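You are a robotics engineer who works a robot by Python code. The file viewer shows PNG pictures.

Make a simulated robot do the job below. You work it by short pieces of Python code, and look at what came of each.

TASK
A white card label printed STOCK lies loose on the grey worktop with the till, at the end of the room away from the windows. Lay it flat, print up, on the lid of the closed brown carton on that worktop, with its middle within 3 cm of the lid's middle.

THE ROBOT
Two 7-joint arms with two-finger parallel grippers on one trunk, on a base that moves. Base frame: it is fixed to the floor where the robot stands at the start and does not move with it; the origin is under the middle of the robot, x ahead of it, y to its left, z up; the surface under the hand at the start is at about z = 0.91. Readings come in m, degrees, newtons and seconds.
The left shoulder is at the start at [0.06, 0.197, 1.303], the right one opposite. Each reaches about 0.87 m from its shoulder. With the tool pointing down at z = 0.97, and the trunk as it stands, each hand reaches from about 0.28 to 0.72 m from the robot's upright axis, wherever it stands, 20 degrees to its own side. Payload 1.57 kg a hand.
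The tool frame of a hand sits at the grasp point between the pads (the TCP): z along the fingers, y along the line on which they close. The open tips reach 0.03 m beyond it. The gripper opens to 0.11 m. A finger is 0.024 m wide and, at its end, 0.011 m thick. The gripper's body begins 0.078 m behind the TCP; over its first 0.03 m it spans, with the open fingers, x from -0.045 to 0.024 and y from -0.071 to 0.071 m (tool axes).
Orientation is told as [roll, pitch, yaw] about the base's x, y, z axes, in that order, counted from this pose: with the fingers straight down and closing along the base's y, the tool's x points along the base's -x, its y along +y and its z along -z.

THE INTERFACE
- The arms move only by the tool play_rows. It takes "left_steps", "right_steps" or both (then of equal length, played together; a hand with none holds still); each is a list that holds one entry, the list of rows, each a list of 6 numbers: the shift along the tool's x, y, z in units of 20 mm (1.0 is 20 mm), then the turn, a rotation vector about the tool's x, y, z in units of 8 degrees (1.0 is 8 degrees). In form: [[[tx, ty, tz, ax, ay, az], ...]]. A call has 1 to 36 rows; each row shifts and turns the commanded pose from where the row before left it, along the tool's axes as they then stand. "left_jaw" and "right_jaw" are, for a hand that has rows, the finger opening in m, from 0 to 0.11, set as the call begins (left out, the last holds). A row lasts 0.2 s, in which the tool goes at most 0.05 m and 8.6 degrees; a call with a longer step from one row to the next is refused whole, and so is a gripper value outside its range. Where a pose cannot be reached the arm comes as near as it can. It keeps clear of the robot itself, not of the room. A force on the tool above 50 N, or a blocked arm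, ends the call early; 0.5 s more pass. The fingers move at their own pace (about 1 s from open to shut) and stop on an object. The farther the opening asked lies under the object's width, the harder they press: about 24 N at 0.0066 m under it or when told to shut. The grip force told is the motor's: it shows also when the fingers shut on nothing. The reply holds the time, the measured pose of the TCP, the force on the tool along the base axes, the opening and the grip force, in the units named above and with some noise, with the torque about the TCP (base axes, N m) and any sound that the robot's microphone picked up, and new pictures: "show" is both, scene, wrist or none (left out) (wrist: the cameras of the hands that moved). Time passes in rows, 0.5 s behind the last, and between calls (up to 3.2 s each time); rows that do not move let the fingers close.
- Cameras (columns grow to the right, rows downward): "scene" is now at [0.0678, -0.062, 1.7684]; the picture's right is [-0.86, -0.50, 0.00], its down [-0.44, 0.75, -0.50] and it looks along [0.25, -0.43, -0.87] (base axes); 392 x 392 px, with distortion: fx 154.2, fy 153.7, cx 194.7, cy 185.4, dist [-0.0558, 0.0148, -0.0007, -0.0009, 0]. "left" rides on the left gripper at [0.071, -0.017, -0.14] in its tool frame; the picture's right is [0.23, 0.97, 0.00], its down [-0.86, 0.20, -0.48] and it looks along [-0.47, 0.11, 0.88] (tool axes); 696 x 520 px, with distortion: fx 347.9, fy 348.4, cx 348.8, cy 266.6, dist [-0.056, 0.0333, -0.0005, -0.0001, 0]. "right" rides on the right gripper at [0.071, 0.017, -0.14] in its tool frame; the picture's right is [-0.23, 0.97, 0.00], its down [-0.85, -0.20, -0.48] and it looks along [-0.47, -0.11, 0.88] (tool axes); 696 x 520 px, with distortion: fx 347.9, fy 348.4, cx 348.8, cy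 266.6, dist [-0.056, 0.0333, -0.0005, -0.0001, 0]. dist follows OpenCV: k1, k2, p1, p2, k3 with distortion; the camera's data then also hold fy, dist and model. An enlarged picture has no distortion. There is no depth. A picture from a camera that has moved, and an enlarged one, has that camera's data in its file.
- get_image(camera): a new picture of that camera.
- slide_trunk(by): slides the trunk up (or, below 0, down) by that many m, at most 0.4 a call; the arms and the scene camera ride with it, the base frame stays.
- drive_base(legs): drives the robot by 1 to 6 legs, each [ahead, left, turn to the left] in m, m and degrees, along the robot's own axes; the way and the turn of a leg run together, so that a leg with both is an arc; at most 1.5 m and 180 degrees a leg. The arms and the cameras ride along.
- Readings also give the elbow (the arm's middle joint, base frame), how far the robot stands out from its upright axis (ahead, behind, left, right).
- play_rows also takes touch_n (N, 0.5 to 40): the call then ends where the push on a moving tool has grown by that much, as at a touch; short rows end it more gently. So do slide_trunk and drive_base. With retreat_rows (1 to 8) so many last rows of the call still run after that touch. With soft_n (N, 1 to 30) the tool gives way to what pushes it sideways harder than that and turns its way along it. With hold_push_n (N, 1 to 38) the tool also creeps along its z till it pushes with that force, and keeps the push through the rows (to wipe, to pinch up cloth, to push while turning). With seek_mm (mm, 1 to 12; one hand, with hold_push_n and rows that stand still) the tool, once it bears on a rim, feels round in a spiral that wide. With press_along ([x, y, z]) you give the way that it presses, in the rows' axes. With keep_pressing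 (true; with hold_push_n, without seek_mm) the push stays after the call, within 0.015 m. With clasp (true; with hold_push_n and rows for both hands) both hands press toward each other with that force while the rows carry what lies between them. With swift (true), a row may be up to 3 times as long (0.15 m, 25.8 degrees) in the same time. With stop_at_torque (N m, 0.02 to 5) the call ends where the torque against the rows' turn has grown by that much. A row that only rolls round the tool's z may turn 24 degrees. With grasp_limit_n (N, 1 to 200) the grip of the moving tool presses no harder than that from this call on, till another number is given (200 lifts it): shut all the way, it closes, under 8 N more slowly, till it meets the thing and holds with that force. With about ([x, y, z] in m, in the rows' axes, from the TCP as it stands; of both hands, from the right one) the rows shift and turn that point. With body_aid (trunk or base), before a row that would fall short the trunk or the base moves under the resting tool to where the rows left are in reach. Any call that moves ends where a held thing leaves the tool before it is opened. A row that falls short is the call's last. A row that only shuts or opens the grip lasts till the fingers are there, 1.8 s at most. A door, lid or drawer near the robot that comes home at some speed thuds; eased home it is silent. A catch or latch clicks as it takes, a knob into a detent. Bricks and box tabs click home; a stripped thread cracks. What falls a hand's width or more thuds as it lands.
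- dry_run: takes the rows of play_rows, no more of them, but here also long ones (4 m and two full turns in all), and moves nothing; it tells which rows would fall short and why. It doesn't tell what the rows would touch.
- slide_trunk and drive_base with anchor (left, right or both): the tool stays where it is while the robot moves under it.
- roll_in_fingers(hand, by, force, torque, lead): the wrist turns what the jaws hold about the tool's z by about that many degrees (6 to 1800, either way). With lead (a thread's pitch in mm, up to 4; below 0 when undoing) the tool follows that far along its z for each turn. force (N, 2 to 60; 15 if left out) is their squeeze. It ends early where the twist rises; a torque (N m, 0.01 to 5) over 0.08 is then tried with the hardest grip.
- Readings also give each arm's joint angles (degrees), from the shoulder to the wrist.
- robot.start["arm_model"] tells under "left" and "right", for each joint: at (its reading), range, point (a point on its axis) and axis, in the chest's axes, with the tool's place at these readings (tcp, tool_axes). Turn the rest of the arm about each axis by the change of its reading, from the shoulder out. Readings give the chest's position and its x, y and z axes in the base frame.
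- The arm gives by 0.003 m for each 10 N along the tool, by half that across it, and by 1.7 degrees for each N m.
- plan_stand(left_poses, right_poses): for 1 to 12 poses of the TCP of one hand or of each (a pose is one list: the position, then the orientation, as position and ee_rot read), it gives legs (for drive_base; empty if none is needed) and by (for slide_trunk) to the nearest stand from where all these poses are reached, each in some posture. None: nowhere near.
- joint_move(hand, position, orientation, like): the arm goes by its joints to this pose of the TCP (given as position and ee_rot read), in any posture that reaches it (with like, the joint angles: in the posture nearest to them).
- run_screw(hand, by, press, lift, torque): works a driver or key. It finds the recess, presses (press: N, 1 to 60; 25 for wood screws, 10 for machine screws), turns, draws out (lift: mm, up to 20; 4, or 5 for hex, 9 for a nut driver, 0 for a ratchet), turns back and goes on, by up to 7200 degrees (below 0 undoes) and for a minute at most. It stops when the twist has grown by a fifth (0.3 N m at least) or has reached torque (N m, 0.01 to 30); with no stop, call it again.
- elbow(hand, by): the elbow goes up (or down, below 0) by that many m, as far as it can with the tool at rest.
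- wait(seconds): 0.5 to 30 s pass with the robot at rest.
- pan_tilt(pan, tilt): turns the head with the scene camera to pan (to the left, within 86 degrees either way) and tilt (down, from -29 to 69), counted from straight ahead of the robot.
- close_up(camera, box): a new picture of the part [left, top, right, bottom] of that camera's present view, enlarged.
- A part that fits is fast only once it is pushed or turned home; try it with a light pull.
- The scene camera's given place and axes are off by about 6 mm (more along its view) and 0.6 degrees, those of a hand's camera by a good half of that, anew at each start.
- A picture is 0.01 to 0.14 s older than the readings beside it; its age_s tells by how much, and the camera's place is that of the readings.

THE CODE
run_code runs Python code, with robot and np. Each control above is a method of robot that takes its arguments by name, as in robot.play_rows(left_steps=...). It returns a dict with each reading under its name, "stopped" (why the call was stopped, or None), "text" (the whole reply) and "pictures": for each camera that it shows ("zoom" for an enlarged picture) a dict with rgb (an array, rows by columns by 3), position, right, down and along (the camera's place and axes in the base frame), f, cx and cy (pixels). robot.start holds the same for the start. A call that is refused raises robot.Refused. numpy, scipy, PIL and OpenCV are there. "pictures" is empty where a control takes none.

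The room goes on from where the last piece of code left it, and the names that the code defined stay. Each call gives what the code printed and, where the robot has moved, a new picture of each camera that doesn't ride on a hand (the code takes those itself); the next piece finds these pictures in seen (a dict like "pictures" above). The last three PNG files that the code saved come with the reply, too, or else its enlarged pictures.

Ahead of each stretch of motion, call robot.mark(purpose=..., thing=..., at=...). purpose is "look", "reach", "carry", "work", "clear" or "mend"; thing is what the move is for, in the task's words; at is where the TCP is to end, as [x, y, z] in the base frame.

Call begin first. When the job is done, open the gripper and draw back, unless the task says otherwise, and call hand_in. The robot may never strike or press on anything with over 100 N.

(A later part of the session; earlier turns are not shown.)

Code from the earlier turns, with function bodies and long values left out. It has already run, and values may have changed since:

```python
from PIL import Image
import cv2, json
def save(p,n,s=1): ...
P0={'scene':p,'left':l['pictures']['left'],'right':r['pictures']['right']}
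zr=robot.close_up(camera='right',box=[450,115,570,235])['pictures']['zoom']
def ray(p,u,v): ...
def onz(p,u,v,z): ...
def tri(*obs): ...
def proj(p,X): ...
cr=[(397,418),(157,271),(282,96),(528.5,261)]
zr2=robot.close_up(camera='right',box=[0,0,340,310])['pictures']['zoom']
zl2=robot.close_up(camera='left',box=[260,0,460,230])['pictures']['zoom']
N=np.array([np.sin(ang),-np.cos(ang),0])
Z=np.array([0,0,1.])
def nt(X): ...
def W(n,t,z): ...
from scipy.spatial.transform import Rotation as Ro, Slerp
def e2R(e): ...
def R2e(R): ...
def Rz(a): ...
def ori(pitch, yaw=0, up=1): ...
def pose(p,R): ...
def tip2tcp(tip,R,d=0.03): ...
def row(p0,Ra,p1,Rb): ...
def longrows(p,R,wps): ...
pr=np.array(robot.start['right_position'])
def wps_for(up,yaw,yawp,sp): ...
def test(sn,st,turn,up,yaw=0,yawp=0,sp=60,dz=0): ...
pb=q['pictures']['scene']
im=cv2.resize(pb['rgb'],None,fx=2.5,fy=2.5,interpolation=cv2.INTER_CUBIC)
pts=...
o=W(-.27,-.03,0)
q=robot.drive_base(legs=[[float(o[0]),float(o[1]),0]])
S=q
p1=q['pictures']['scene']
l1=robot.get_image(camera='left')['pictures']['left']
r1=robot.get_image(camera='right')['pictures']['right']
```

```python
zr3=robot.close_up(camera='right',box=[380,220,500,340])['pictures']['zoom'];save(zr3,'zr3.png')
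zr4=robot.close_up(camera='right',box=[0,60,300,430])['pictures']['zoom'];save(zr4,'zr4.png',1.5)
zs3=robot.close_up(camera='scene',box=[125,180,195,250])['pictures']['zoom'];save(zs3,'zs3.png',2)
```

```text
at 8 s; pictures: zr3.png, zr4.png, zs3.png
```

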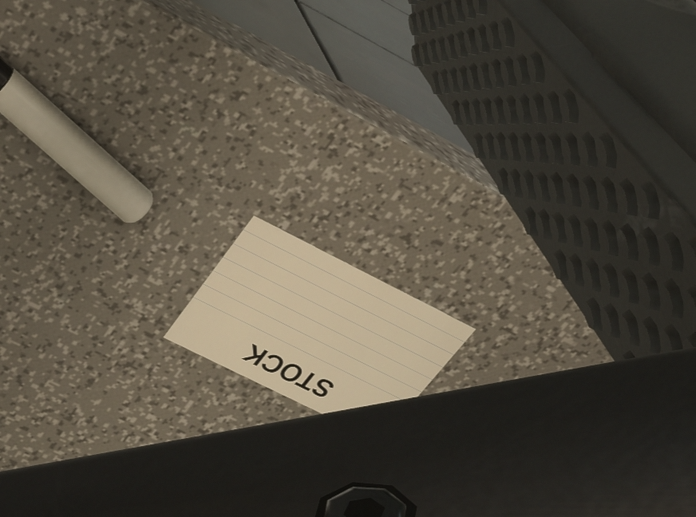

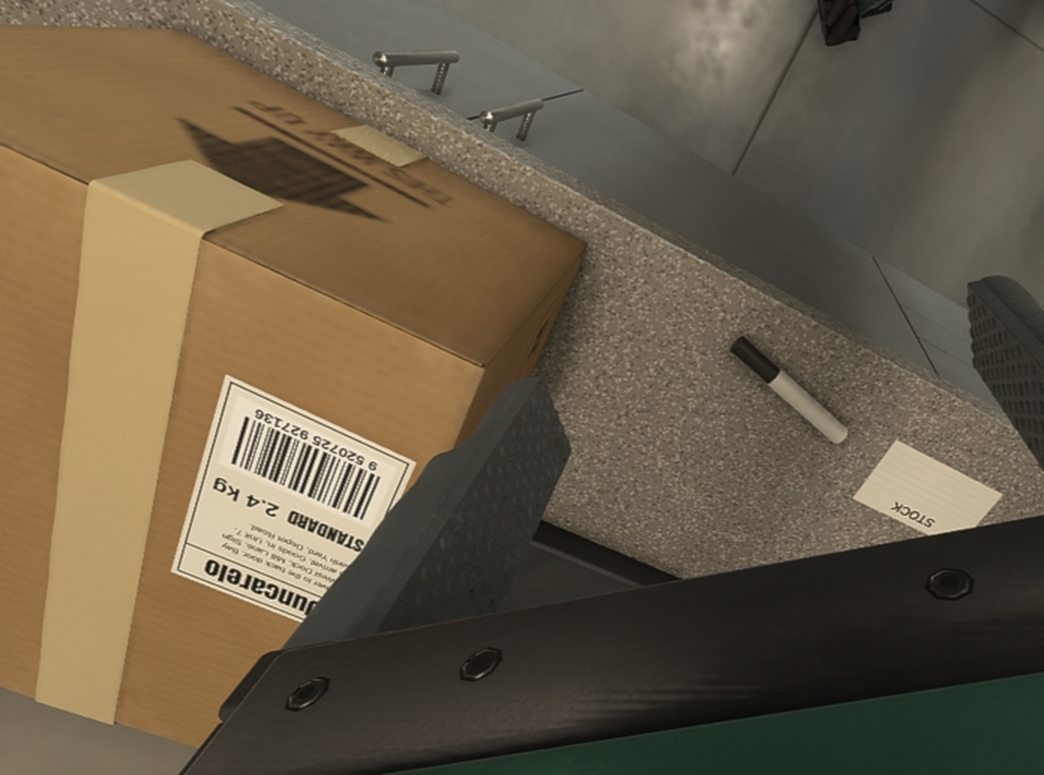

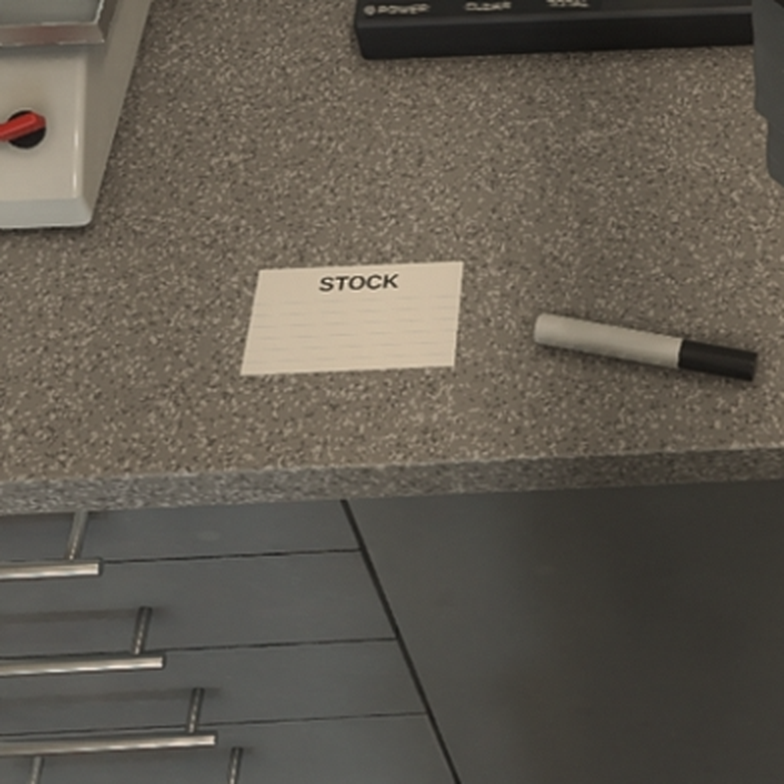

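```python
for a,b in zip(cr[1:],((164,337),(254,215),(476,329))):
    X,e=tri((zr,*a),(zr3,*b));print('card',nt(X),e,nt(onz(zr3,*b,.912)))
print([nt(onz(zs3,a/2,b/2,.912)) for a,b in((260,269),(464,261),(454,366),(241,375))])
print('edge',[nt(onz(zs3,a/2,b/2,.912)) for a,b in((0,481),(392,464),(784,446))],[nt(onz(zr3,a,b,.912)) for a,b in((150,0),(500,195))])
for n_,a,b in(('tapefar',(122,620),(114,723)),('lab',(215,283),(171,571)),('lab2',(642,19),(417,463))):
    X,e=tri((zr2,a[0]/1.5,a[1]/1.5),(zr4,b[0]/1.5,b[1]/1.5));print(n_,nt(X),e)
H=X[2]
for a in((89,183),(204,234),(114,723),(36,698),(484,368)): print(a,nt(onz(zr4,a[0]/1.5,a[1]/1.5,H)))
print('bottom',nt(onz(zr4,587/1.5,243/1.5,.912)),nt(onz(zr4,182/1.5,31/1.5,.912)))
from scipy.interpolate import CubicSpline,PchipInterpolator
def cur(q,h='right'): return np.array(q[h+'_position']),e2R(q[h+'_ee_rot'])
def path(p,R,wps,step=.04,turn=7.,ease=True):
    P=np.array([p]+[w[0] for w in wps]);Rs=Ro.from_matrix([R]+[w[1] for w in wps])
    d=[max(np.linalg.norm(P[i+1]-P[i])/step,np.degrees((Rs[i].inv()*Rs[i+1]).magnitude())/turn,1e-3) for i in range(len(wps))]
    s=np.r_[0,np.cumsum(d)];f=PchipInterpolator(s,np.array([nt(x) for x in P]));sl=Slerp(s,Rs)
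    n=max(1,int(np.ceil(s[-1]+(2 if ease else 0))))
    v=np.ones(n)
    if ease and n>=4: v[0]=v[-1]=.33;v[1]=v[-2]=.67
    u=np.minimum(np.cumsum(v)/v.sum()*s[-1],s[-1])
    return longrows(p,R,[(W(*f(x)),sl(x).as_matrix()) for x in u])
```

```text
card [0.4637 0.1589 0.9069] [0.0003, 0.0003] [0.4611 0.1569 0.912 ]
card [0.3874 0.1591 0.9072] [0.0003, 0.0003] [0.3856 0.1572 0.912 ]
card [0.3884 0.2873 0.9073] [0.0002, 0.0002] [0.3867 0.2844 0.912 ]
[array([0.4673, 0.2767, 0.912 ]), array([0.4663, 0.1498, 0.912 ]), array([0.39  , 0.1506, 0.912 ]), array([0.3908, 0.2767, 0.912 ])]
edge [array([0.3285, 0.4024, 0.912 ]), array([0.3268, 0.1813, 0.912 ]), array([ 0.3257, -0.0432,  0.912 ])] [array([0.3205, 0.0605, 0.912 ]), array([0.324 , 0.2488, 0.912 ])]
tapefar [ 0.7343 -0.3086  1.1629] [0.0002, 0.0002]
lab [ 0.571  -0.2912  1.1658] [0.0001, 0.0001]
lab2 [ 0.4254 -0.1835  1.1686] [0.0002, 0.0002]
(89, 183) [ 0.3524 -0.3522  1.1686]
(204, 234) [ 0.3515 -0.3038  1.1686]
(114, 723) [ 0.7245 -0.3052  1.1686]
(36, 698) [ 0.723  -0.3529  1.1686]
(484, 368) [ 0.3543 -0.1694  1.1686]
bottom [ 0.3532 -0.1695  0.912 ] [ 0.3516 -0.4826  0.912 ]
at 8 s; pictures: none, as the robot has not moved
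```

```python
Rs=ori(68,0,-1)
def contact2tcp(c,R): return c-R[:,2]*.03-R[:,1]*.011
pa=contact2tcp(W(.440,.218,.932),Rs)
rows=path(*cur(S),[(pa,Rs)],step=.04,turn=7)
d=robot.dry_run(right_steps=[rows]);print(len(rows),d['text'])
if 'every row' in d['text']:
    robot.mark(purpose='reach',thing='STOCK label',at=[float(v) for v in contact2tcp(W(.440,.218,.91),Rs)])
    S=robot.play_rows(right_steps=[rows],right_jaw=0.0,show='both');print(S['text'])
    r2=S['pictures']['right'];save(r2,'r.png')
    zs4=robot.close_up(camera='scene',box=[195,145,285,235])['pictures']['zoom'];save(zs4,'zs4.png',2)
    zs5=robot.close_up(camera='scene',box=[115,160,205,250])['pictures']['zoom'];save(zs5,'zs5.png',2)
```

```text
16 every row is in reach
t: 12.0
left_position: [0.234, 0.1524, 1.3741]
left_ee_rot: [0.0, 0.2, -0.3]
left_wrist_force: [0.3, -0.5, 1.1]
left_wrist_torque: [-0.01, 0.01, 0.02]
left_grip_width: 0.1101
left_gripper_force: 0.2
left_joint angles: [-25.6, 17.1, 2.3, 74.1, -0.7, 88.8, 27.8]
left_elbow: [-0.046, 0.2993, 1.5911]
right_position: [0.4711, -0.1307, 0.9667]
right_ee_rot: [-22.4, 0.1, 47.8]
right_wrist_force: [0.0, 0.0, -0.1]
right_wrist_torque: [-0.01, 0.03, 0.0]
right_grip_width: 0.0001
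right_gripper_force: 16.7
right_joint angles: [-4.1, 71.1, -12.9, 61.3, -5.8, 31.6, -42.0]
right_elbow: [0.1478, -0.027, 1.3716]
right joints allow a turn about the tool's z of: [250.0, -150.0]
trunk travel left (down, up): [-0.798, 0.192]
robot x, y, heading: [-0.2163, 0.1607, -0.4]
stands out: [0.723, 0.331, 0.293, 0.317]
chest position: [-0.2136, 0.1565, 1.3031]
chest axes: [[1.0, -0.0045, -0.0027], [0.0045, 1.0, 0.0007], [0.0027, -0.0007, 1.0]]
head pan, tilt: [-45.0, 47.9]
at 12 s; pictures: scene, r.png, zs4.png, zs5.png
```

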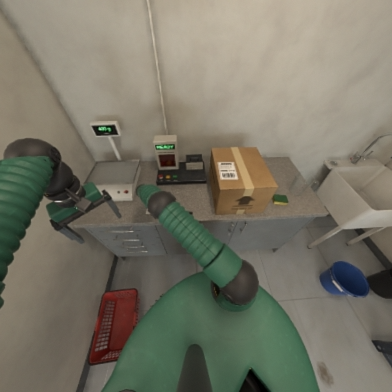

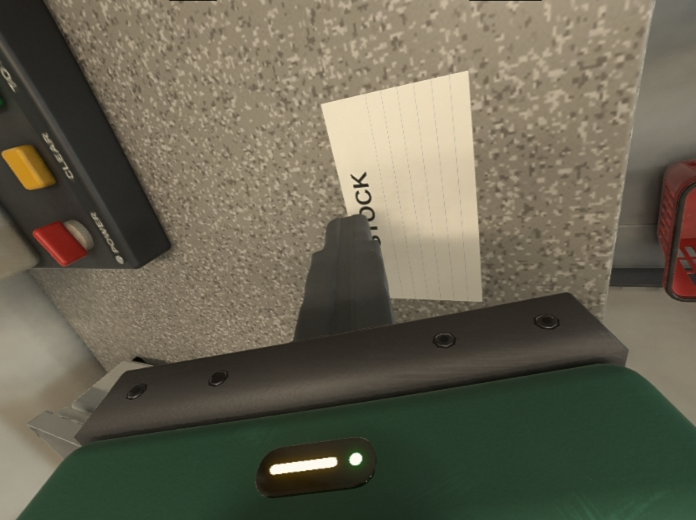

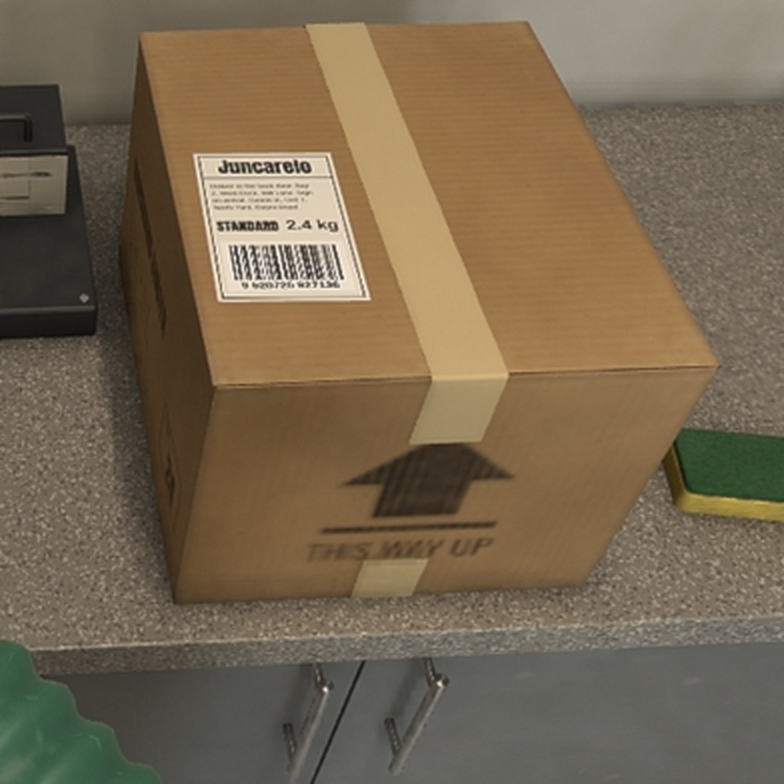

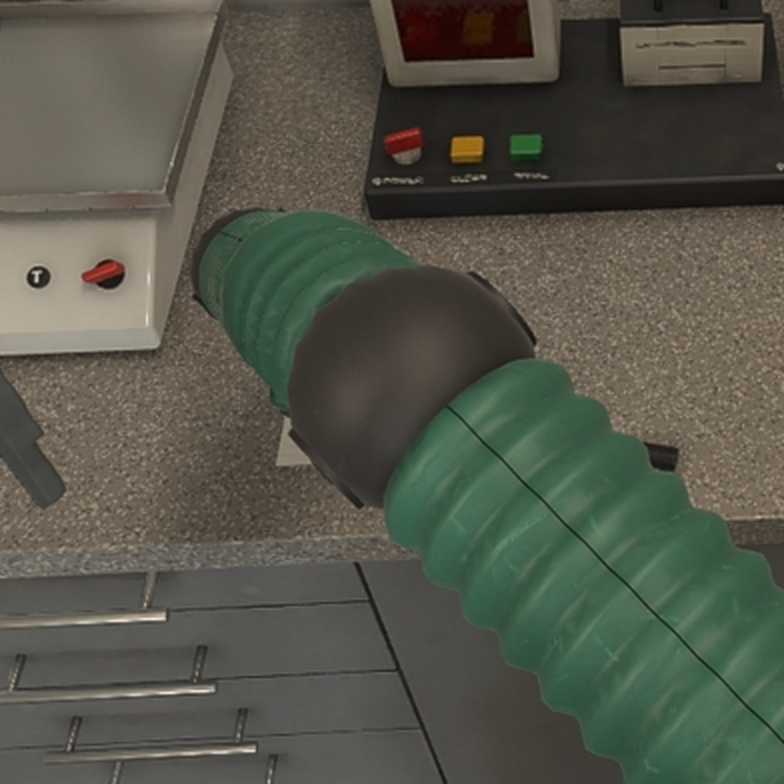

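```python
for zz in(.907,.912):
    c=[nt(onz(r2,*a,zz)) for a in((320.5,103),(468,71),(482,301.5))];print(zz,c,np.linalg.norm(c[0]-c[1]),np.linalg.norm(c[2]-c[1]))
    print('edge',[nt(onz(r2,*a,zz)) for a in((654,0),(631,150),(606,310))])
print(nt(cur(S)[0]),nt(pa))
lidpx=((139,32),(527,22),(719,366),(215,385))
for zz in(1.165,1.17,1.175):
    L=np.array([nt(onz(zs4,a/2,b/2,zz)) for a,b in lidpx]);print(L,L.mean(0))
print([nt(onz(zs4,a/2,b/2,.911)) for a,b in((174,603),(584,586))])
```

```text
0.907 [array([0.4657, 0.1545, 0.907 ]), array([0.3893, 0.1557, 0.907 ]), array([0.39  , 0.2838, 0.907 ])] 0.07642731238502361 0.12810762809299547
edge [array([0.3258, 0.1479, 0.907 ]), array([0.325 , 0.2003, 0.907 ]), array([0.3254, 0.2869, 0.907 ])]
0.912 [array([0.4631, 0.1543, 0.912 ]), array([0.3888, 0.1555, 0.912 ]), array([0.3895, 0.2801, 0.912 ])] 0.07435386386671045 0.12463210915395599
edge [array([0.327 , 0.1479, 0.912 ]), array([0.3262, 0.1989, 0.912 ]), array([0.3267, 0.2831, 0.912 ])]
[0.4376 0.2181 0.9667] [0.439  0.218  0.9639]
[[ 0.7415 -0.1779  1.165 ]
 [ 0.7383 -0.4988  1.165 ]
 [ 0.361  -0.4968  1.165 ]
 [ 0.3629 -0.1766  1.165 ]] [ 0.5509 -0.3375  1.165 ]
[[ 0.7343 -0.1765  1.17  ]
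 [ 0.731  -0.4948  1.17  ]
 [ 0.3569 -0.4929  1.17  ]
 [ 0.3587 -0.1753  1.17  ]] [ 0.5452 -0.3349  1.17  ]
[[ 0.727  -0.1752  1.175 ]
 [ 0.7238 -0.4909  1.175 ]
 [ 0.3527 -0.4889  1.175 ]
 [ 0.3546 -0.1739  1.175 ]] [ 0.5395 -0.3322  1.175 ]
[array([ 0.3602, -0.1765,  0.911 ]), array([ 0.3576, -0.4955,  0.911 ])]
at 12 s; pictures: none, as the robot has not moved
```

```python
def brief(q):
    p,R=cur(q);print('t',q['t'],'stopped',q['stopped'],'tcp',nt(p),'rot',q['right_ee_rot'],'F',q['right_wrist_force'],'w',q['right_grip_width'],q['right_gripper_force'],'J',q['right_joint angles'],'elbow',nt(np.array(q['right_elbow'])))
    print({k:v for k,v in q.items() if k not in robot.start and k not in('text',)})
p,R=cur(S)
rows=longrows(p,R,[(p-Z*d,R) for d in (.005,.01,.015,.019,.022,.024,.026,.028,.03,.032,.034,.036,.038)])
S=robot.play_rows(right_steps=[rows],touch_n=2.5,show='wrist');brief(S)
p,R=cur(S);print('contact',nt(p+R[:,2]*.03+R[:,1]*.011))
r3=S['pictures']['right'];save(r3,'r3.png')
if S['stopped']:
    ds=np.cumsum([2,4,7]+[8.5]*8+[7,4,2])/1000
    robot.mark(purpose='work',thing='STOCK label',at=[float(v) for v in p-N*ds[-1]])
    rows=longrows(p,R,[(p-N*d,R) for d in ds])
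    S=robot.play_rows(right_steps=[rows],hold_push_n=4,press_along=[float(v) for v in R.T@-Z],show='wrist');brief(S)
    p,R=cur(S);print('contact',nt(p+R[:,2]*.03+R[:,1]*.011))
    r4=S['pictures']['right'];save(r4,'r4.png')
```

```text
t 14.2 stopped stopped in row 8 (right hand): the force on the tool changed by as much as was asked; the commanded pose now lies on the row's line, as far along as the tool got tcp [0.439  0.2187 0.9413] rot [-22.2, 0.1, 47.8] F [0.6, -0.5, 0.5] w 0.0001 16.8 J [-3.9, 75.0, -12.8, 58.2, -5.8, 30.9, -41.2] elbow [0.1322 0.0807 1.3525]
{"right joints allow a turn about the tool's z of": [250.0, -150.0], 'stopped in row 8 (right hand)': "the force on the tool changed by as much as was asked; the commanded pose now lies on the row's line, as far along as the tool got"}
contact [0.4402 0.2187 0.9094]
t 17.5 stopped None tcp [0.3436 0.2179 0.9422] rot [-22.1, -0.1, 47.9] F [0.3, -1.6, 3.5] w 0.0001 16.8 J [-16.2, 65.0, -17.3, 84.0, -5.7, 18.2, -32.2] elbow [0.0767 0.1127 1.4027]
{"right joints allow a turn about the tool's z of": [50.0, -180.0]}
contact [0.3447 0.2179 0.9103]
at 17 s; pictures: scene, r3.png, r4.png
```

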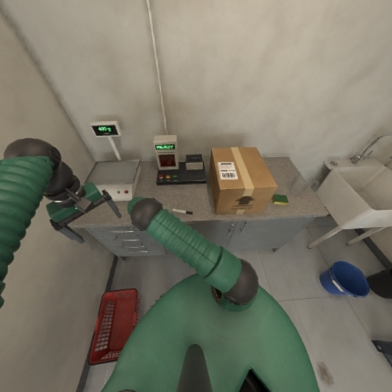

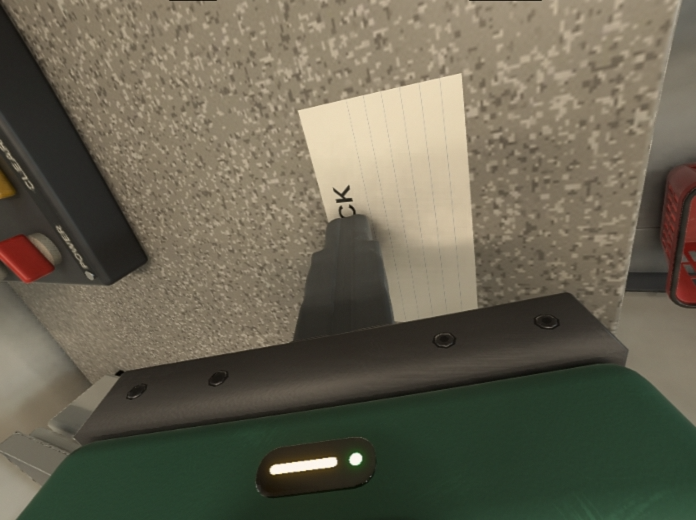

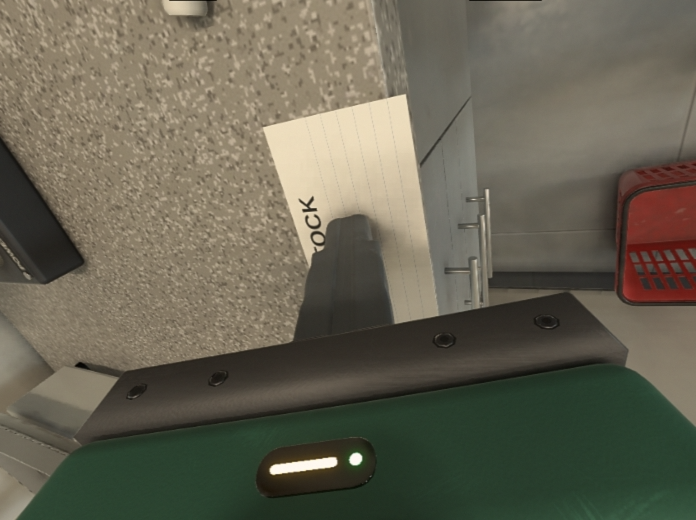

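```python
ZT=.909
print([nt(onz(r3,*a,ZT)) for a in((298,110),(462,73),(477,308))])
print([nt(onz(r4,*a,ZT)) for a in((263,127),(406,94),(439,314))])
print('edge',[nt(onz(r4,*a,ZT)) for a in((373,0),(388,96))])
z5=robot.close_up(camera='right',box=[240,60,480,330])['pictures']['zoom'];save(z5,'z5.png',1.5)
print(S['text'])
```

```text
[array([0.4634, 0.1553, 0.909 ]), array([0.3881, 0.156 , 0.909 ]), array([0.3893, 0.2691, 0.909 ])]
[array([0.3913, 0.1589, 0.909 ]), array([0.3161, 0.1586, 0.909 ]), array([0.3151, 0.2744, 0.909 ])]
edge [array([0.3234, 0.1236, 0.909 ]), array([0.3239, 0.1579, 0.909 ])]
t: 17.5
left_position: [0.2337, 0.1526, 1.3742]
left_ee_rot: [0.0, 0.2, -0.3]
left_wrist_force: [-0.6, -0.8, -0.3]
left_wrist_torque: [0.0, 0.0, 0.01]
left_grip_width: 0.1101
left_gripper_force: 0.1
left_joint angles: [-25.6, 17.1, 2.3, 74.0, -0.7, 88.9, 27.7]
left_elbow: [-0.046, 0.2993, 1.5911]
right_position: [0.4011, -0.068, 0.9422]
right_ee_rot: [-22.1, -0.1, 47.9]
right_wrist_force: [0.3, -1.6, 3.5]
right_wrist_torque: [-0.02, -0.01, 0.01]
right_grip_width: 0.0001
right_gripper_force: 16.8
right_joint angles: [-16.2, 65.0, -17.3, 84.0, -5.7, 18.2, -32.2]
right_elbow: [0.1324, 0.0324, 1.4027]
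right joints allow a turn about the tool's z of: [50.0, -180.0]
trunk travel left (down, up): [-0.798, 0.192]
robot x, y, heading: [-0.2163, 0.1607, -0.4]
stands out: [0.652, 0.331, 0.293, 0.288]
chest position: [-0.2141, 0.156, 1.3022]
chest axes: [[1.0, -0.0045, -0.0022], [0.0045, 1.0, 0.0005], [0.0022, -0.0005, 1.0]]
head pan, tilt: [-45.0, 47.9]
at 17 s; pictures: z5.png
```

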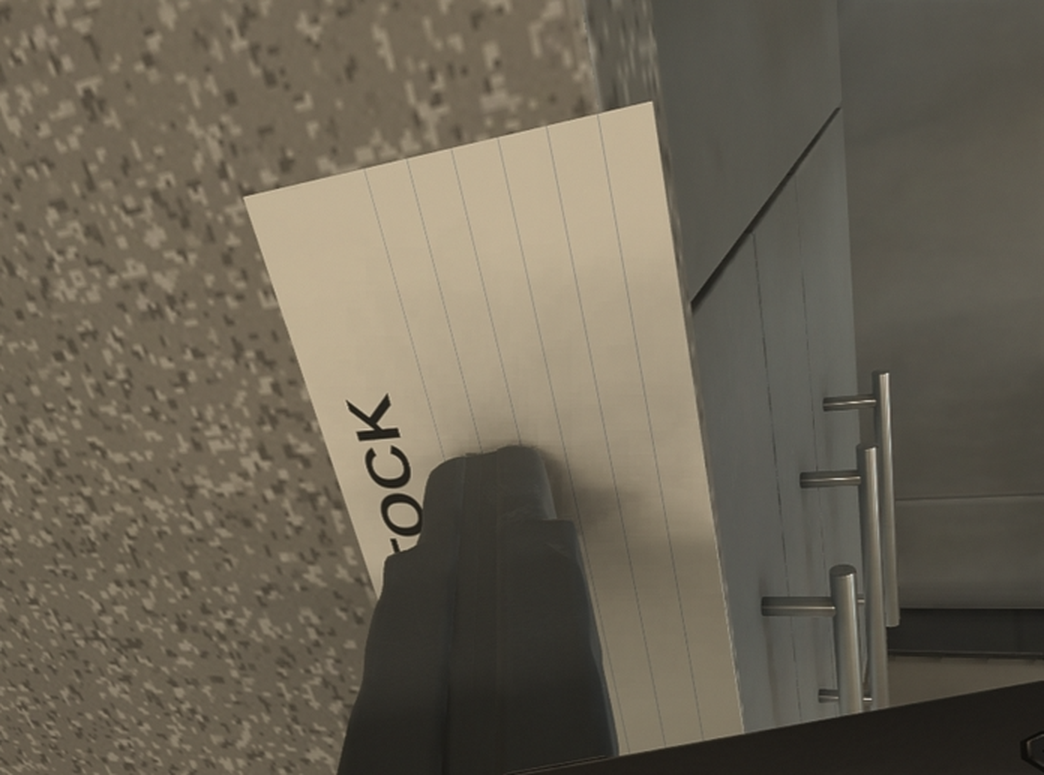

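```python
p,R=cur(S)
ds=np.cumsum([1,2,2.5,2.5,2.5,2.5,1.5,1])/1000
robot.mark(purpose='work',thing='STOCK label',at=[float(v) for v in p-N*ds[-1]])
rows=longrows(p,R,[(p-N*d,R) for d in ds])
S=robot.play_rows(right_steps=[rows],hold_push_n=4,press_along=[float(v) for v in R.T@-Z],show='wrist');brief(S)
p,R=cur(S);print('contact',nt(p+R[:,2]*.03+R[:,1]*.011))
r5=S['pictures']['right'];save(r5,'r5.png')
z6=robot.close_up(camera='right',box=[240,60,480,330])['pictures']['zoom'];save(z6,'z6.png',1.5)
zl6=robot.close_up(camera='left',box=[130,110,270,230])['pictures']['zoom'];save(zl6,'zl6.png')
```

```text
t 19.5 stopped None tcp [0.3275 0.2188 0.942 ] rot [-22.1, -0.1, 47.9] F [1.2, -1.4, 1.7] w 0.0001 16.6 J [-18.5, 64.0, -18.1, 87.1, -5.5, 16.7, -30.8] elbow [0.0655 0.114  1.406 ]
{"right joints allow a turn about the tool's z of": [20.0, -180.0]}
contact [0.3286 0.2189 0.9101]
at 20 s; pictures: scene, r5.png, z6.png, zl6.png
```

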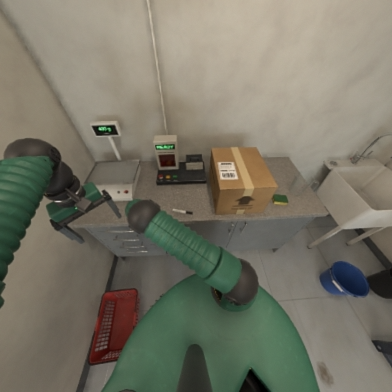

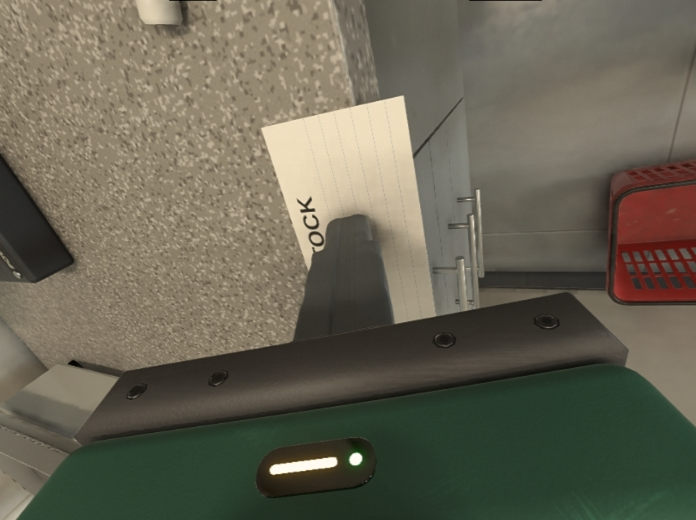

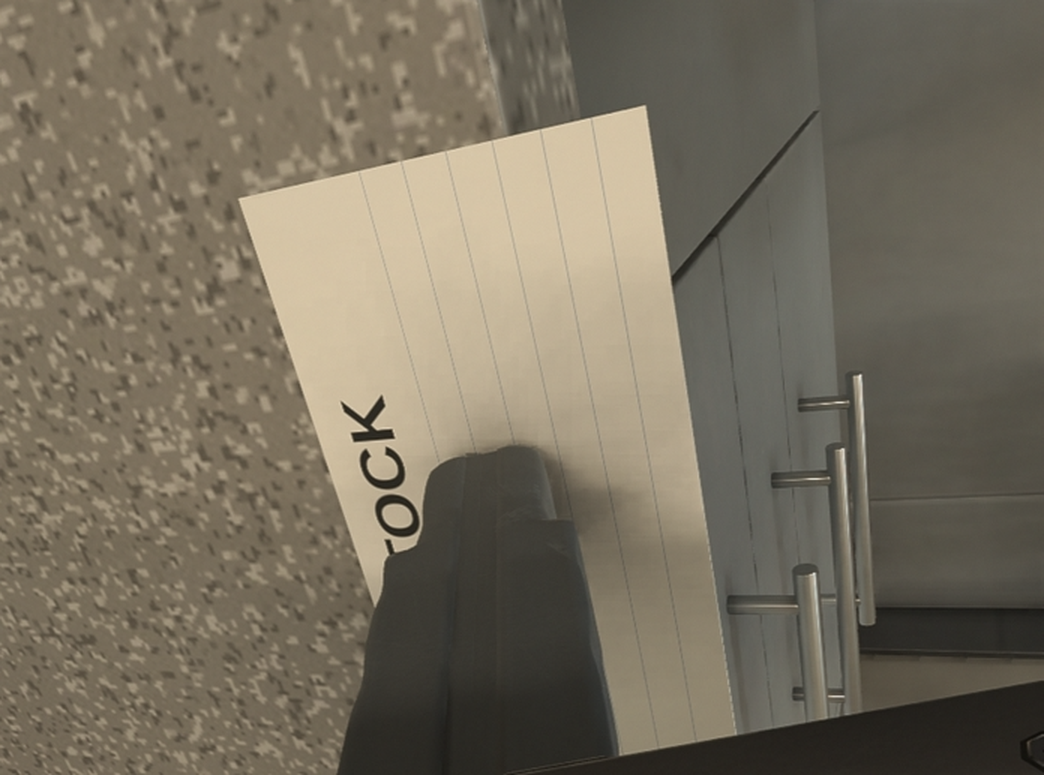

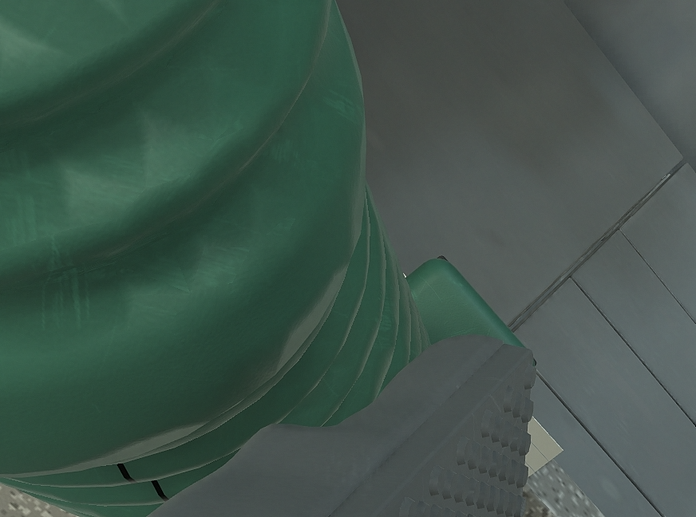

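```python
print([nt(onz(z6,a/1.5,b/1.5,ZT)) for a,b in((239,198),(646,105),(736,733),(509,135),(478,0))])
def tp(n,t,z,pitch,yaw=0):
    R=ori(pitch,yaw,-1);return (tip2tcp(W(n,t,z),R),R)
p,R=cur(S);tc=.222
wA=[(p+Z*.012,R)]
rowsA=longrows(p,R,[(p+Z*.004,R),(p+Z*.013,R),tp(.334,.22,.938,65),tp(.326,.22,.946,60)])
pA=tp(.326,.22,.946,60)
rowsB=path(*pA,[tp(.295,tc,.95,40),tp(.272,tc,.927,15),tp(.276,tc,.909,0)],step=.03,turn=7)
pB=tp(.276,tc,.909,0)
rest=longrows(*pB,[tp(.32,tc,.909,0),tp(.32,tc,.95,0),tp(.38,.17,1.12,12),tp(.46,-.03,1.26,28),tp(.52,-.327,1.22,35),tp(.47,-.327,1.19,45)])
d=robot.dry_run(right_steps=[rowsA+rowsB+rest]);print(len(rowsA),len(rowsB),d['text'])
if 'every row' in d['text']:
    robot.mark(purpose='reach',thing='STOCK label',at=[float(v) for v in tp(.32,tc,.909,0)[0]])
    S=robot.play_rows(right_steps=[rowsA]);brief(S)
    S=robot.play_rows(right_steps=[rowsB],right_jaw=.03,show='wrist');brief(S)
    r6=S['pictures']['right'];save(r6,'r6.png')
    z7=robot.close_up(camera='right',box=[240,60,480,330])['pictures']['zoom'];save(z7,'z7.png',1.5)
    zs7=robot.close_up(camera='scene',box=[125,185,195,255])['pictures']['zoom'];save(zs7,'zs7.png',2)
```

```text
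[array([0.3763, 0.1594, 0.909 ]), array([0.3012, 0.1593, 0.909 ]), array([0.301 , 0.2755, 0.909 ]), array([0.3231, 0.1592, 0.909 ]), array([0.3236, 0.1406, 0.909 ])]
4 11 every row is in reach
t 21.6 stopped None tcp [0.3116 0.2222 0.9726] rot [-30.2, 0.2, 48.4] F [-0.8, 0.4, 0.8] w 0.0001 16.7 J [-20.5, 57.9, -13.5, 96.1, -55.4, 16.3, 18.6] elbow [0.0473 0.1114 1.4409]
{"right joints allow a turn about the tool's z of": [0.0, -200.0]}
t 25.7 stopped None tcp [0.2472 0.2213 0.906 ] rot [-89.8, 0.2, 48.0] F [0.7, 0.1, -0.8] w 0.0299 0.0 J [-25.6, 101.0, 9.2, 73.4, -115.4, 95.9, 81.1] elbow [0.0194 0.1387 1.2083]
{"right joints allow a turn about the tool's z of": [110.0, -10.0]}
at 26 s; pictures: scene, r6.png, z7.png, zs7.png
```

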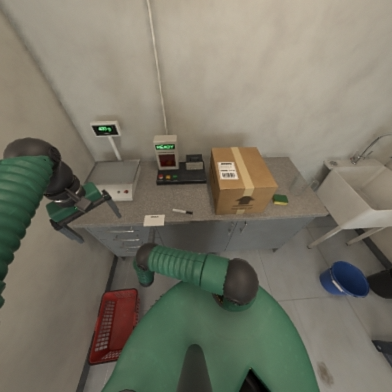

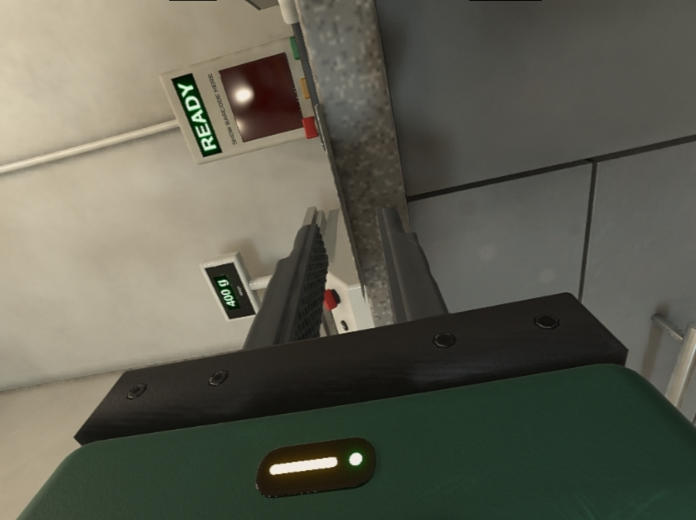

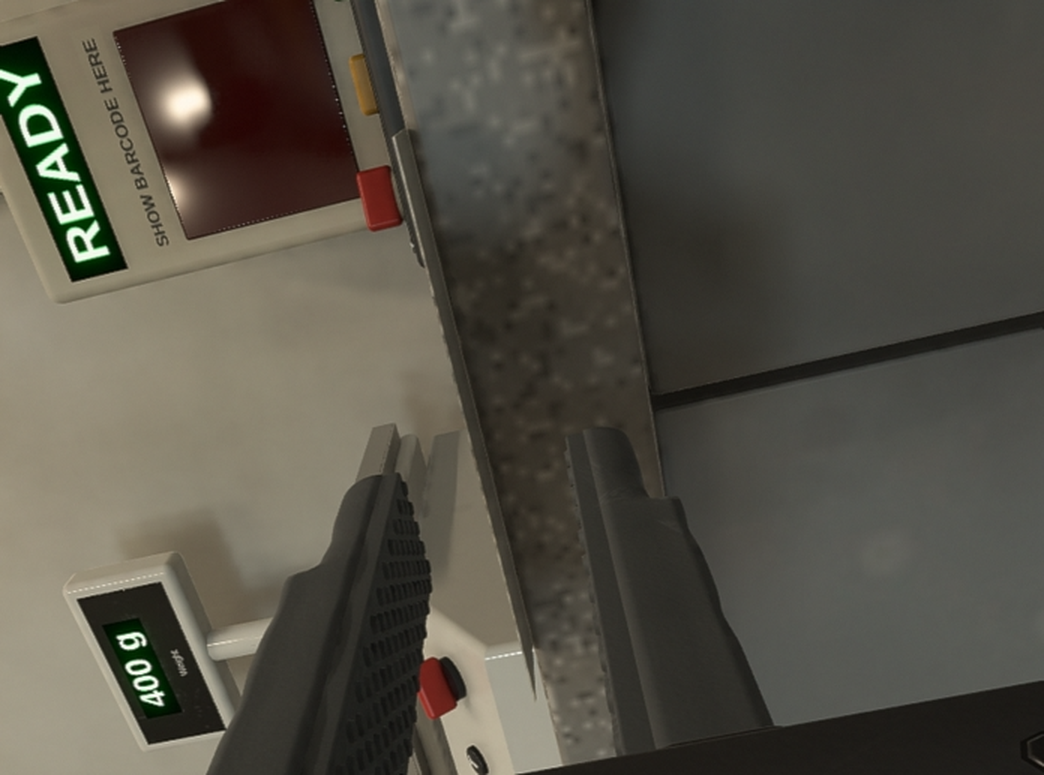

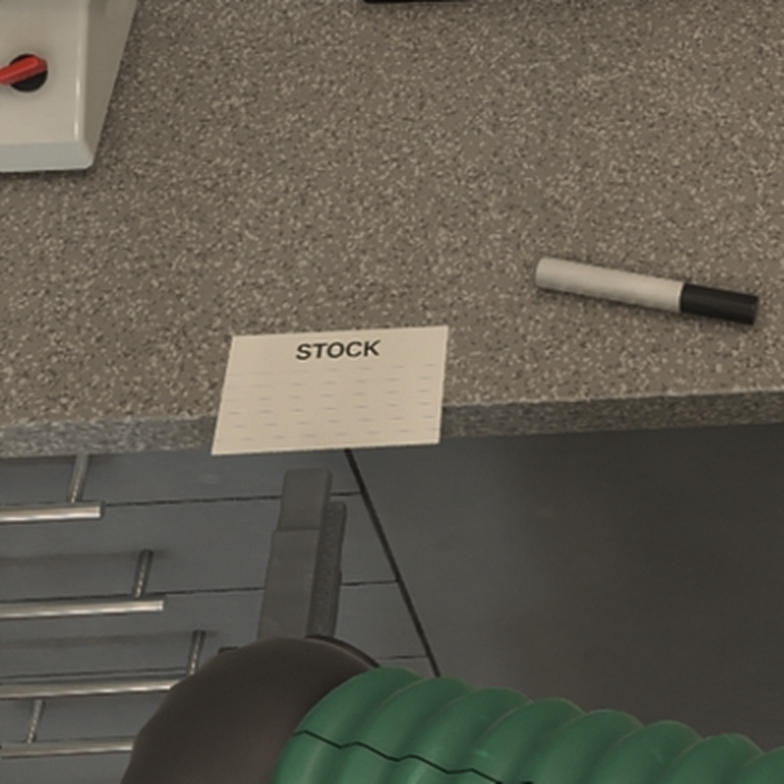

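```python
def onpl(p,u,v,nrm,c):
    o,d=ray(p,u,v);return o+d*(c-o@nrm)/(d@nrm)
p,R=cur(S);tip=p+R[:,2]*.03;print('tip',nt(tip))
print('card',[nt(onpl(z7,a/1.5,b/1.5,N,.301)) for a,b in((392,135),(535,698))],nt(onpl(z7,410/1.5,129/1.5,N,.3235)))
print('pads',[nt(onpl(z7,a/1.5,b/1.5,N,tip@N)) for a,b in((402,474),(566,436))])
print('head card',[nt(onz(zs7,a/2,b/2,ZT)) for a,b in((233,336),(448,326),(439,443),(212,454))],'edge',nt(onz(zs7,442/2,406/2,ZT)),nt(onz(zs7,218/2,415/2,ZT)))
print('head tips',nt(onz(zs7,308/2,470/2,tip[2]+.015+.008)),nt(onz(zs7,346/2,503/2,tip[2]-.016)))
```

```text
tip [0.2772 0.2213 0.9059]
card [array([0.301 , 0.1588, 0.9111]), array([0.301 , 0.2835, 0.9107])] [0.3235 0.1595 0.9096]
pads [array([0.2772, 0.2129, 0.9222]), array([0.2772, 0.2125, 0.8914])]
head card [array([0.381 , 0.2815, 0.909 ]), array([0.3808, 0.1549, 0.909 ]), array([0.3048, 0.1543, 0.909 ]), array([0.305 , 0.2812, 0.909 ])] edge [0.328  0.1544 0.909 ] [0.3293 0.2818 0.909 ]
head tips [0.282  0.2207 0.9289] [0.2807 0.2073 0.8899]
at 26 s; pictures: none, as the robot has not moved
```

```python
g=tp(.3205,.2215,.9105,0)
robot.mark(purpose='reach',thing='STOCK label',at=[float(v) for v in g[0]])
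rows=path(*cur(S),[g],step=.009,turn=3)
S=robot.play_rows(right_steps=[rows],touch_n=4);brief(S)
r7=robot.close_up(camera='right',box=[240,60,480,330])['pictures']['zoom'];save(r7,'r7.png')
p,R=cur(S);print('tip',nt(p+R[:,2]*.03))
if not S['stopped'] and abs((p+R[:,2]*.03)[2]-.9105)<.002:
    S=robot.play_rows(right_steps=[[[0]*6]],right_jaw=0.0);brief(S)
    z8=robot.close_up(camera='right',box=[240,60,480,330])['pictures']['zoom'];save(z8,'z8.png',1.5)
    zs8=robot.close_up(camera='scene',box=[125,185,195,255])['pictures']['zoom'];save(zs8,'zs8.png',2)
```

```text
t 28.0 stopped None tcp [0.2935 0.2222 0.9127] rot [-89.8, 0.2, 48.0] F [-0.1, 0.4, 0.2] w 0.0299 0.1 J [-22.5, 100.0, 5.6, 71.5, -117.3, 91.2, 79.9] elbow [0.0385 0.1339 1.212 ]
{"right joints allow a turn about the tool's z of": [110.0, -50.0]}
tip [0.3235 0.2222 0.9126]
at 28 s; pictures: scene, r7.png
```

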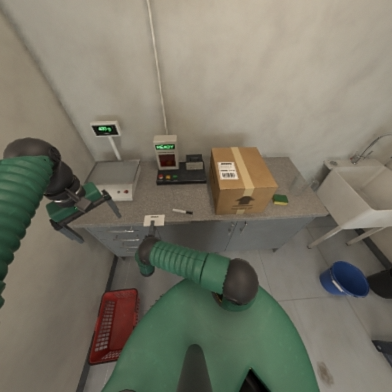

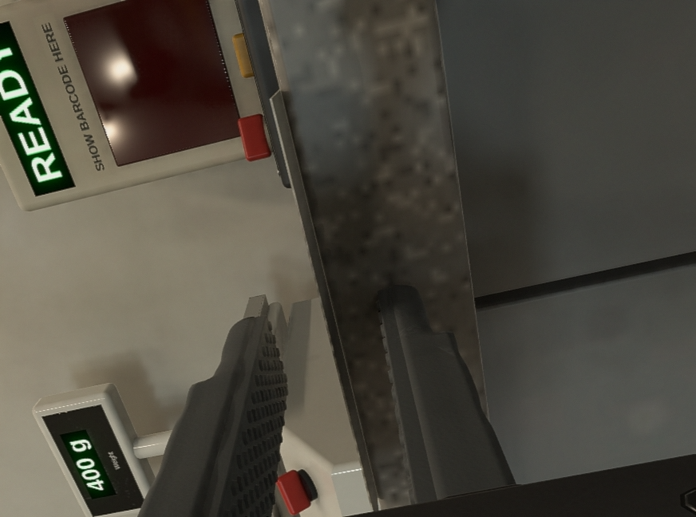

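```python
p,R=cur(S)
rows=longrows(p,R,[(p-N*.002-Z*.0008,R)])+[[0]*6]*4
S=robot.play_rows(right_steps=[rows],right_jaw=0.0);brief(S)
p,R=cur(S);print('tip',nt(p+R[:,2]*.03))
z8=robot.close_up(camera='right',box=[240,60,480,330])['pictures']['zoom'];save(z8,'z8.png',1.5)
zs8=robot.close_up(camera='scene',box=[125,185,195,255])['pictures']['zoom'];save(zs8,'zs8.png',2)
```

```text
t 29.1 stopped None tcp [0.2909 0.2229 0.9131] rot [-90.2, 0.1, 48.1] F [-0.8, -0.3, -0.4] w 0.0 22.5 J [-22.7, 100.2, 5.7, 71.5, -117.2, 91.5, 80.3] elbow [0.0348 0.1395 1.2128]
{'left_mean force': [-0.05, 0.0, -0.39], 'right_mean force': [0.28, 0.21, -0.04], "right joints allow a turn about the tool's z of": [110.0, -50.0]}
tip [0.3209 0.2229 0.9132]
at 29 s; pictures: scene, z8.png, zs8.png
```

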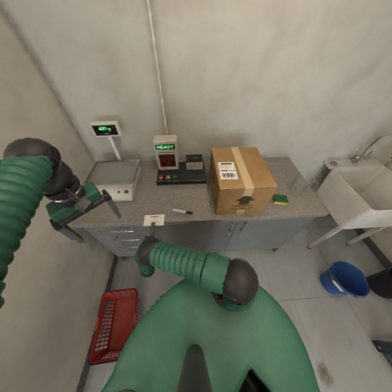

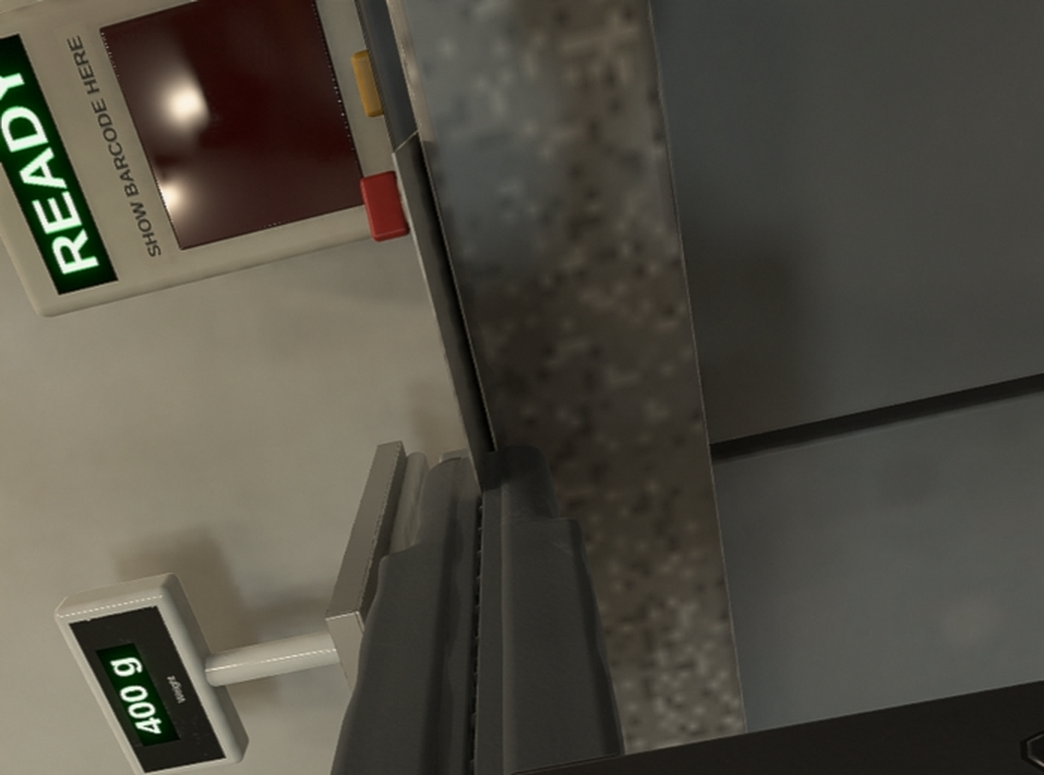

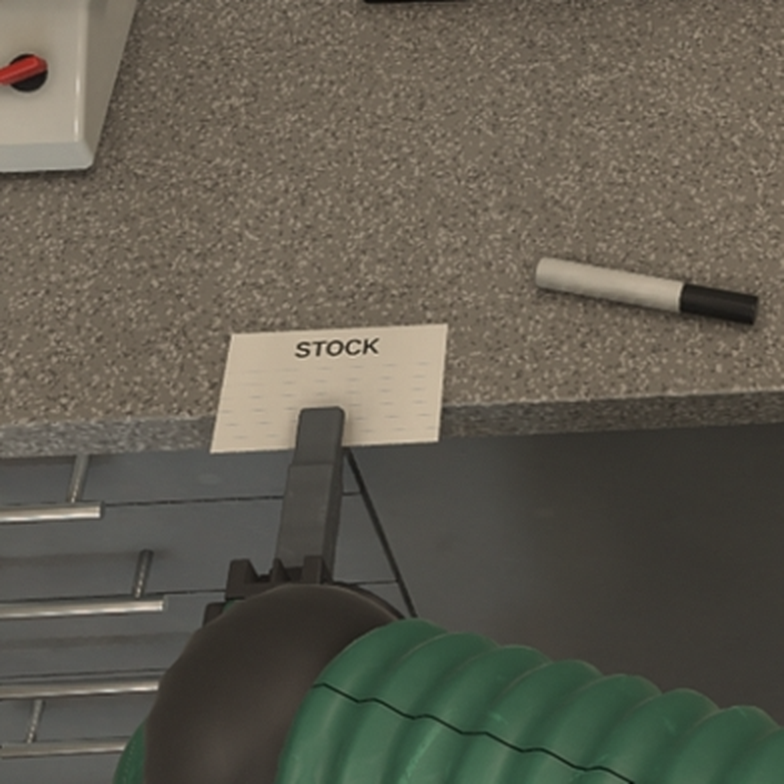

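```python
LN,LT,LZ=.540,-.329,1.170
hov=tp(.532,LT,1.218,32)
rows=path(*cur(S),[tp(.323,.222,.96,0),tp(.38,.17,1.12,11),tp(.465,-.03,1.255,26),tp(.52,-.22,1.258,31),hov],step=.035,turn=5)
rest=longrows(*hov,[tp(.533,LT,1.202,32),tp(.49,LT,1.192,42),tp(.44,LT,1.27,42)])
d=robot.dry_run(right_steps=[rows+rest]);print(len(rows),d['text'])
if 'every row' in d['text']:
    robot.mark(purpose='carry',thing='STOCK label',at=[float(v) for v in tp(.533,LT,1.202,32)[0]])
    S=robot.play_rows(right_steps=[rows],show='wrist');brief(S)
    p,R=cur(S);print('tip',nt(p+R[:,2]*.03))
    r9=S['pictures']['right'];save(r9,'r9.png')
    z9=robot.close_up(camera='right',box=[240,60,480,330])['pictures']['zoom'];save(z9,'z9.png',1.5)
    zs9=robot.close_up(camera='scene',box=[195,130,285,220])['pictures']['zoom'];save(zs9,'zs9.png',2)
```

```text
26 every row is in reach
t 35.5 stopped None tcp [ 0.5069 -0.3315  1.2282] rot [-58.1, -0.3, 47.9] F [0.1, -1.1, 0.6] w 0.0 23.0 J [109.0, 43.9, 54.7, 104.3, -158.4, 6.0, 28.8] elbow [ 0.0254 -0.3375  1.5155]
{"right joints allow a turn about the tool's z of": [250.0, -200.0]}
tip [ 0.5324 -0.3314  1.2123]
at 36 s; pictures: scene, r9.png, z9.png, zs9.png
```

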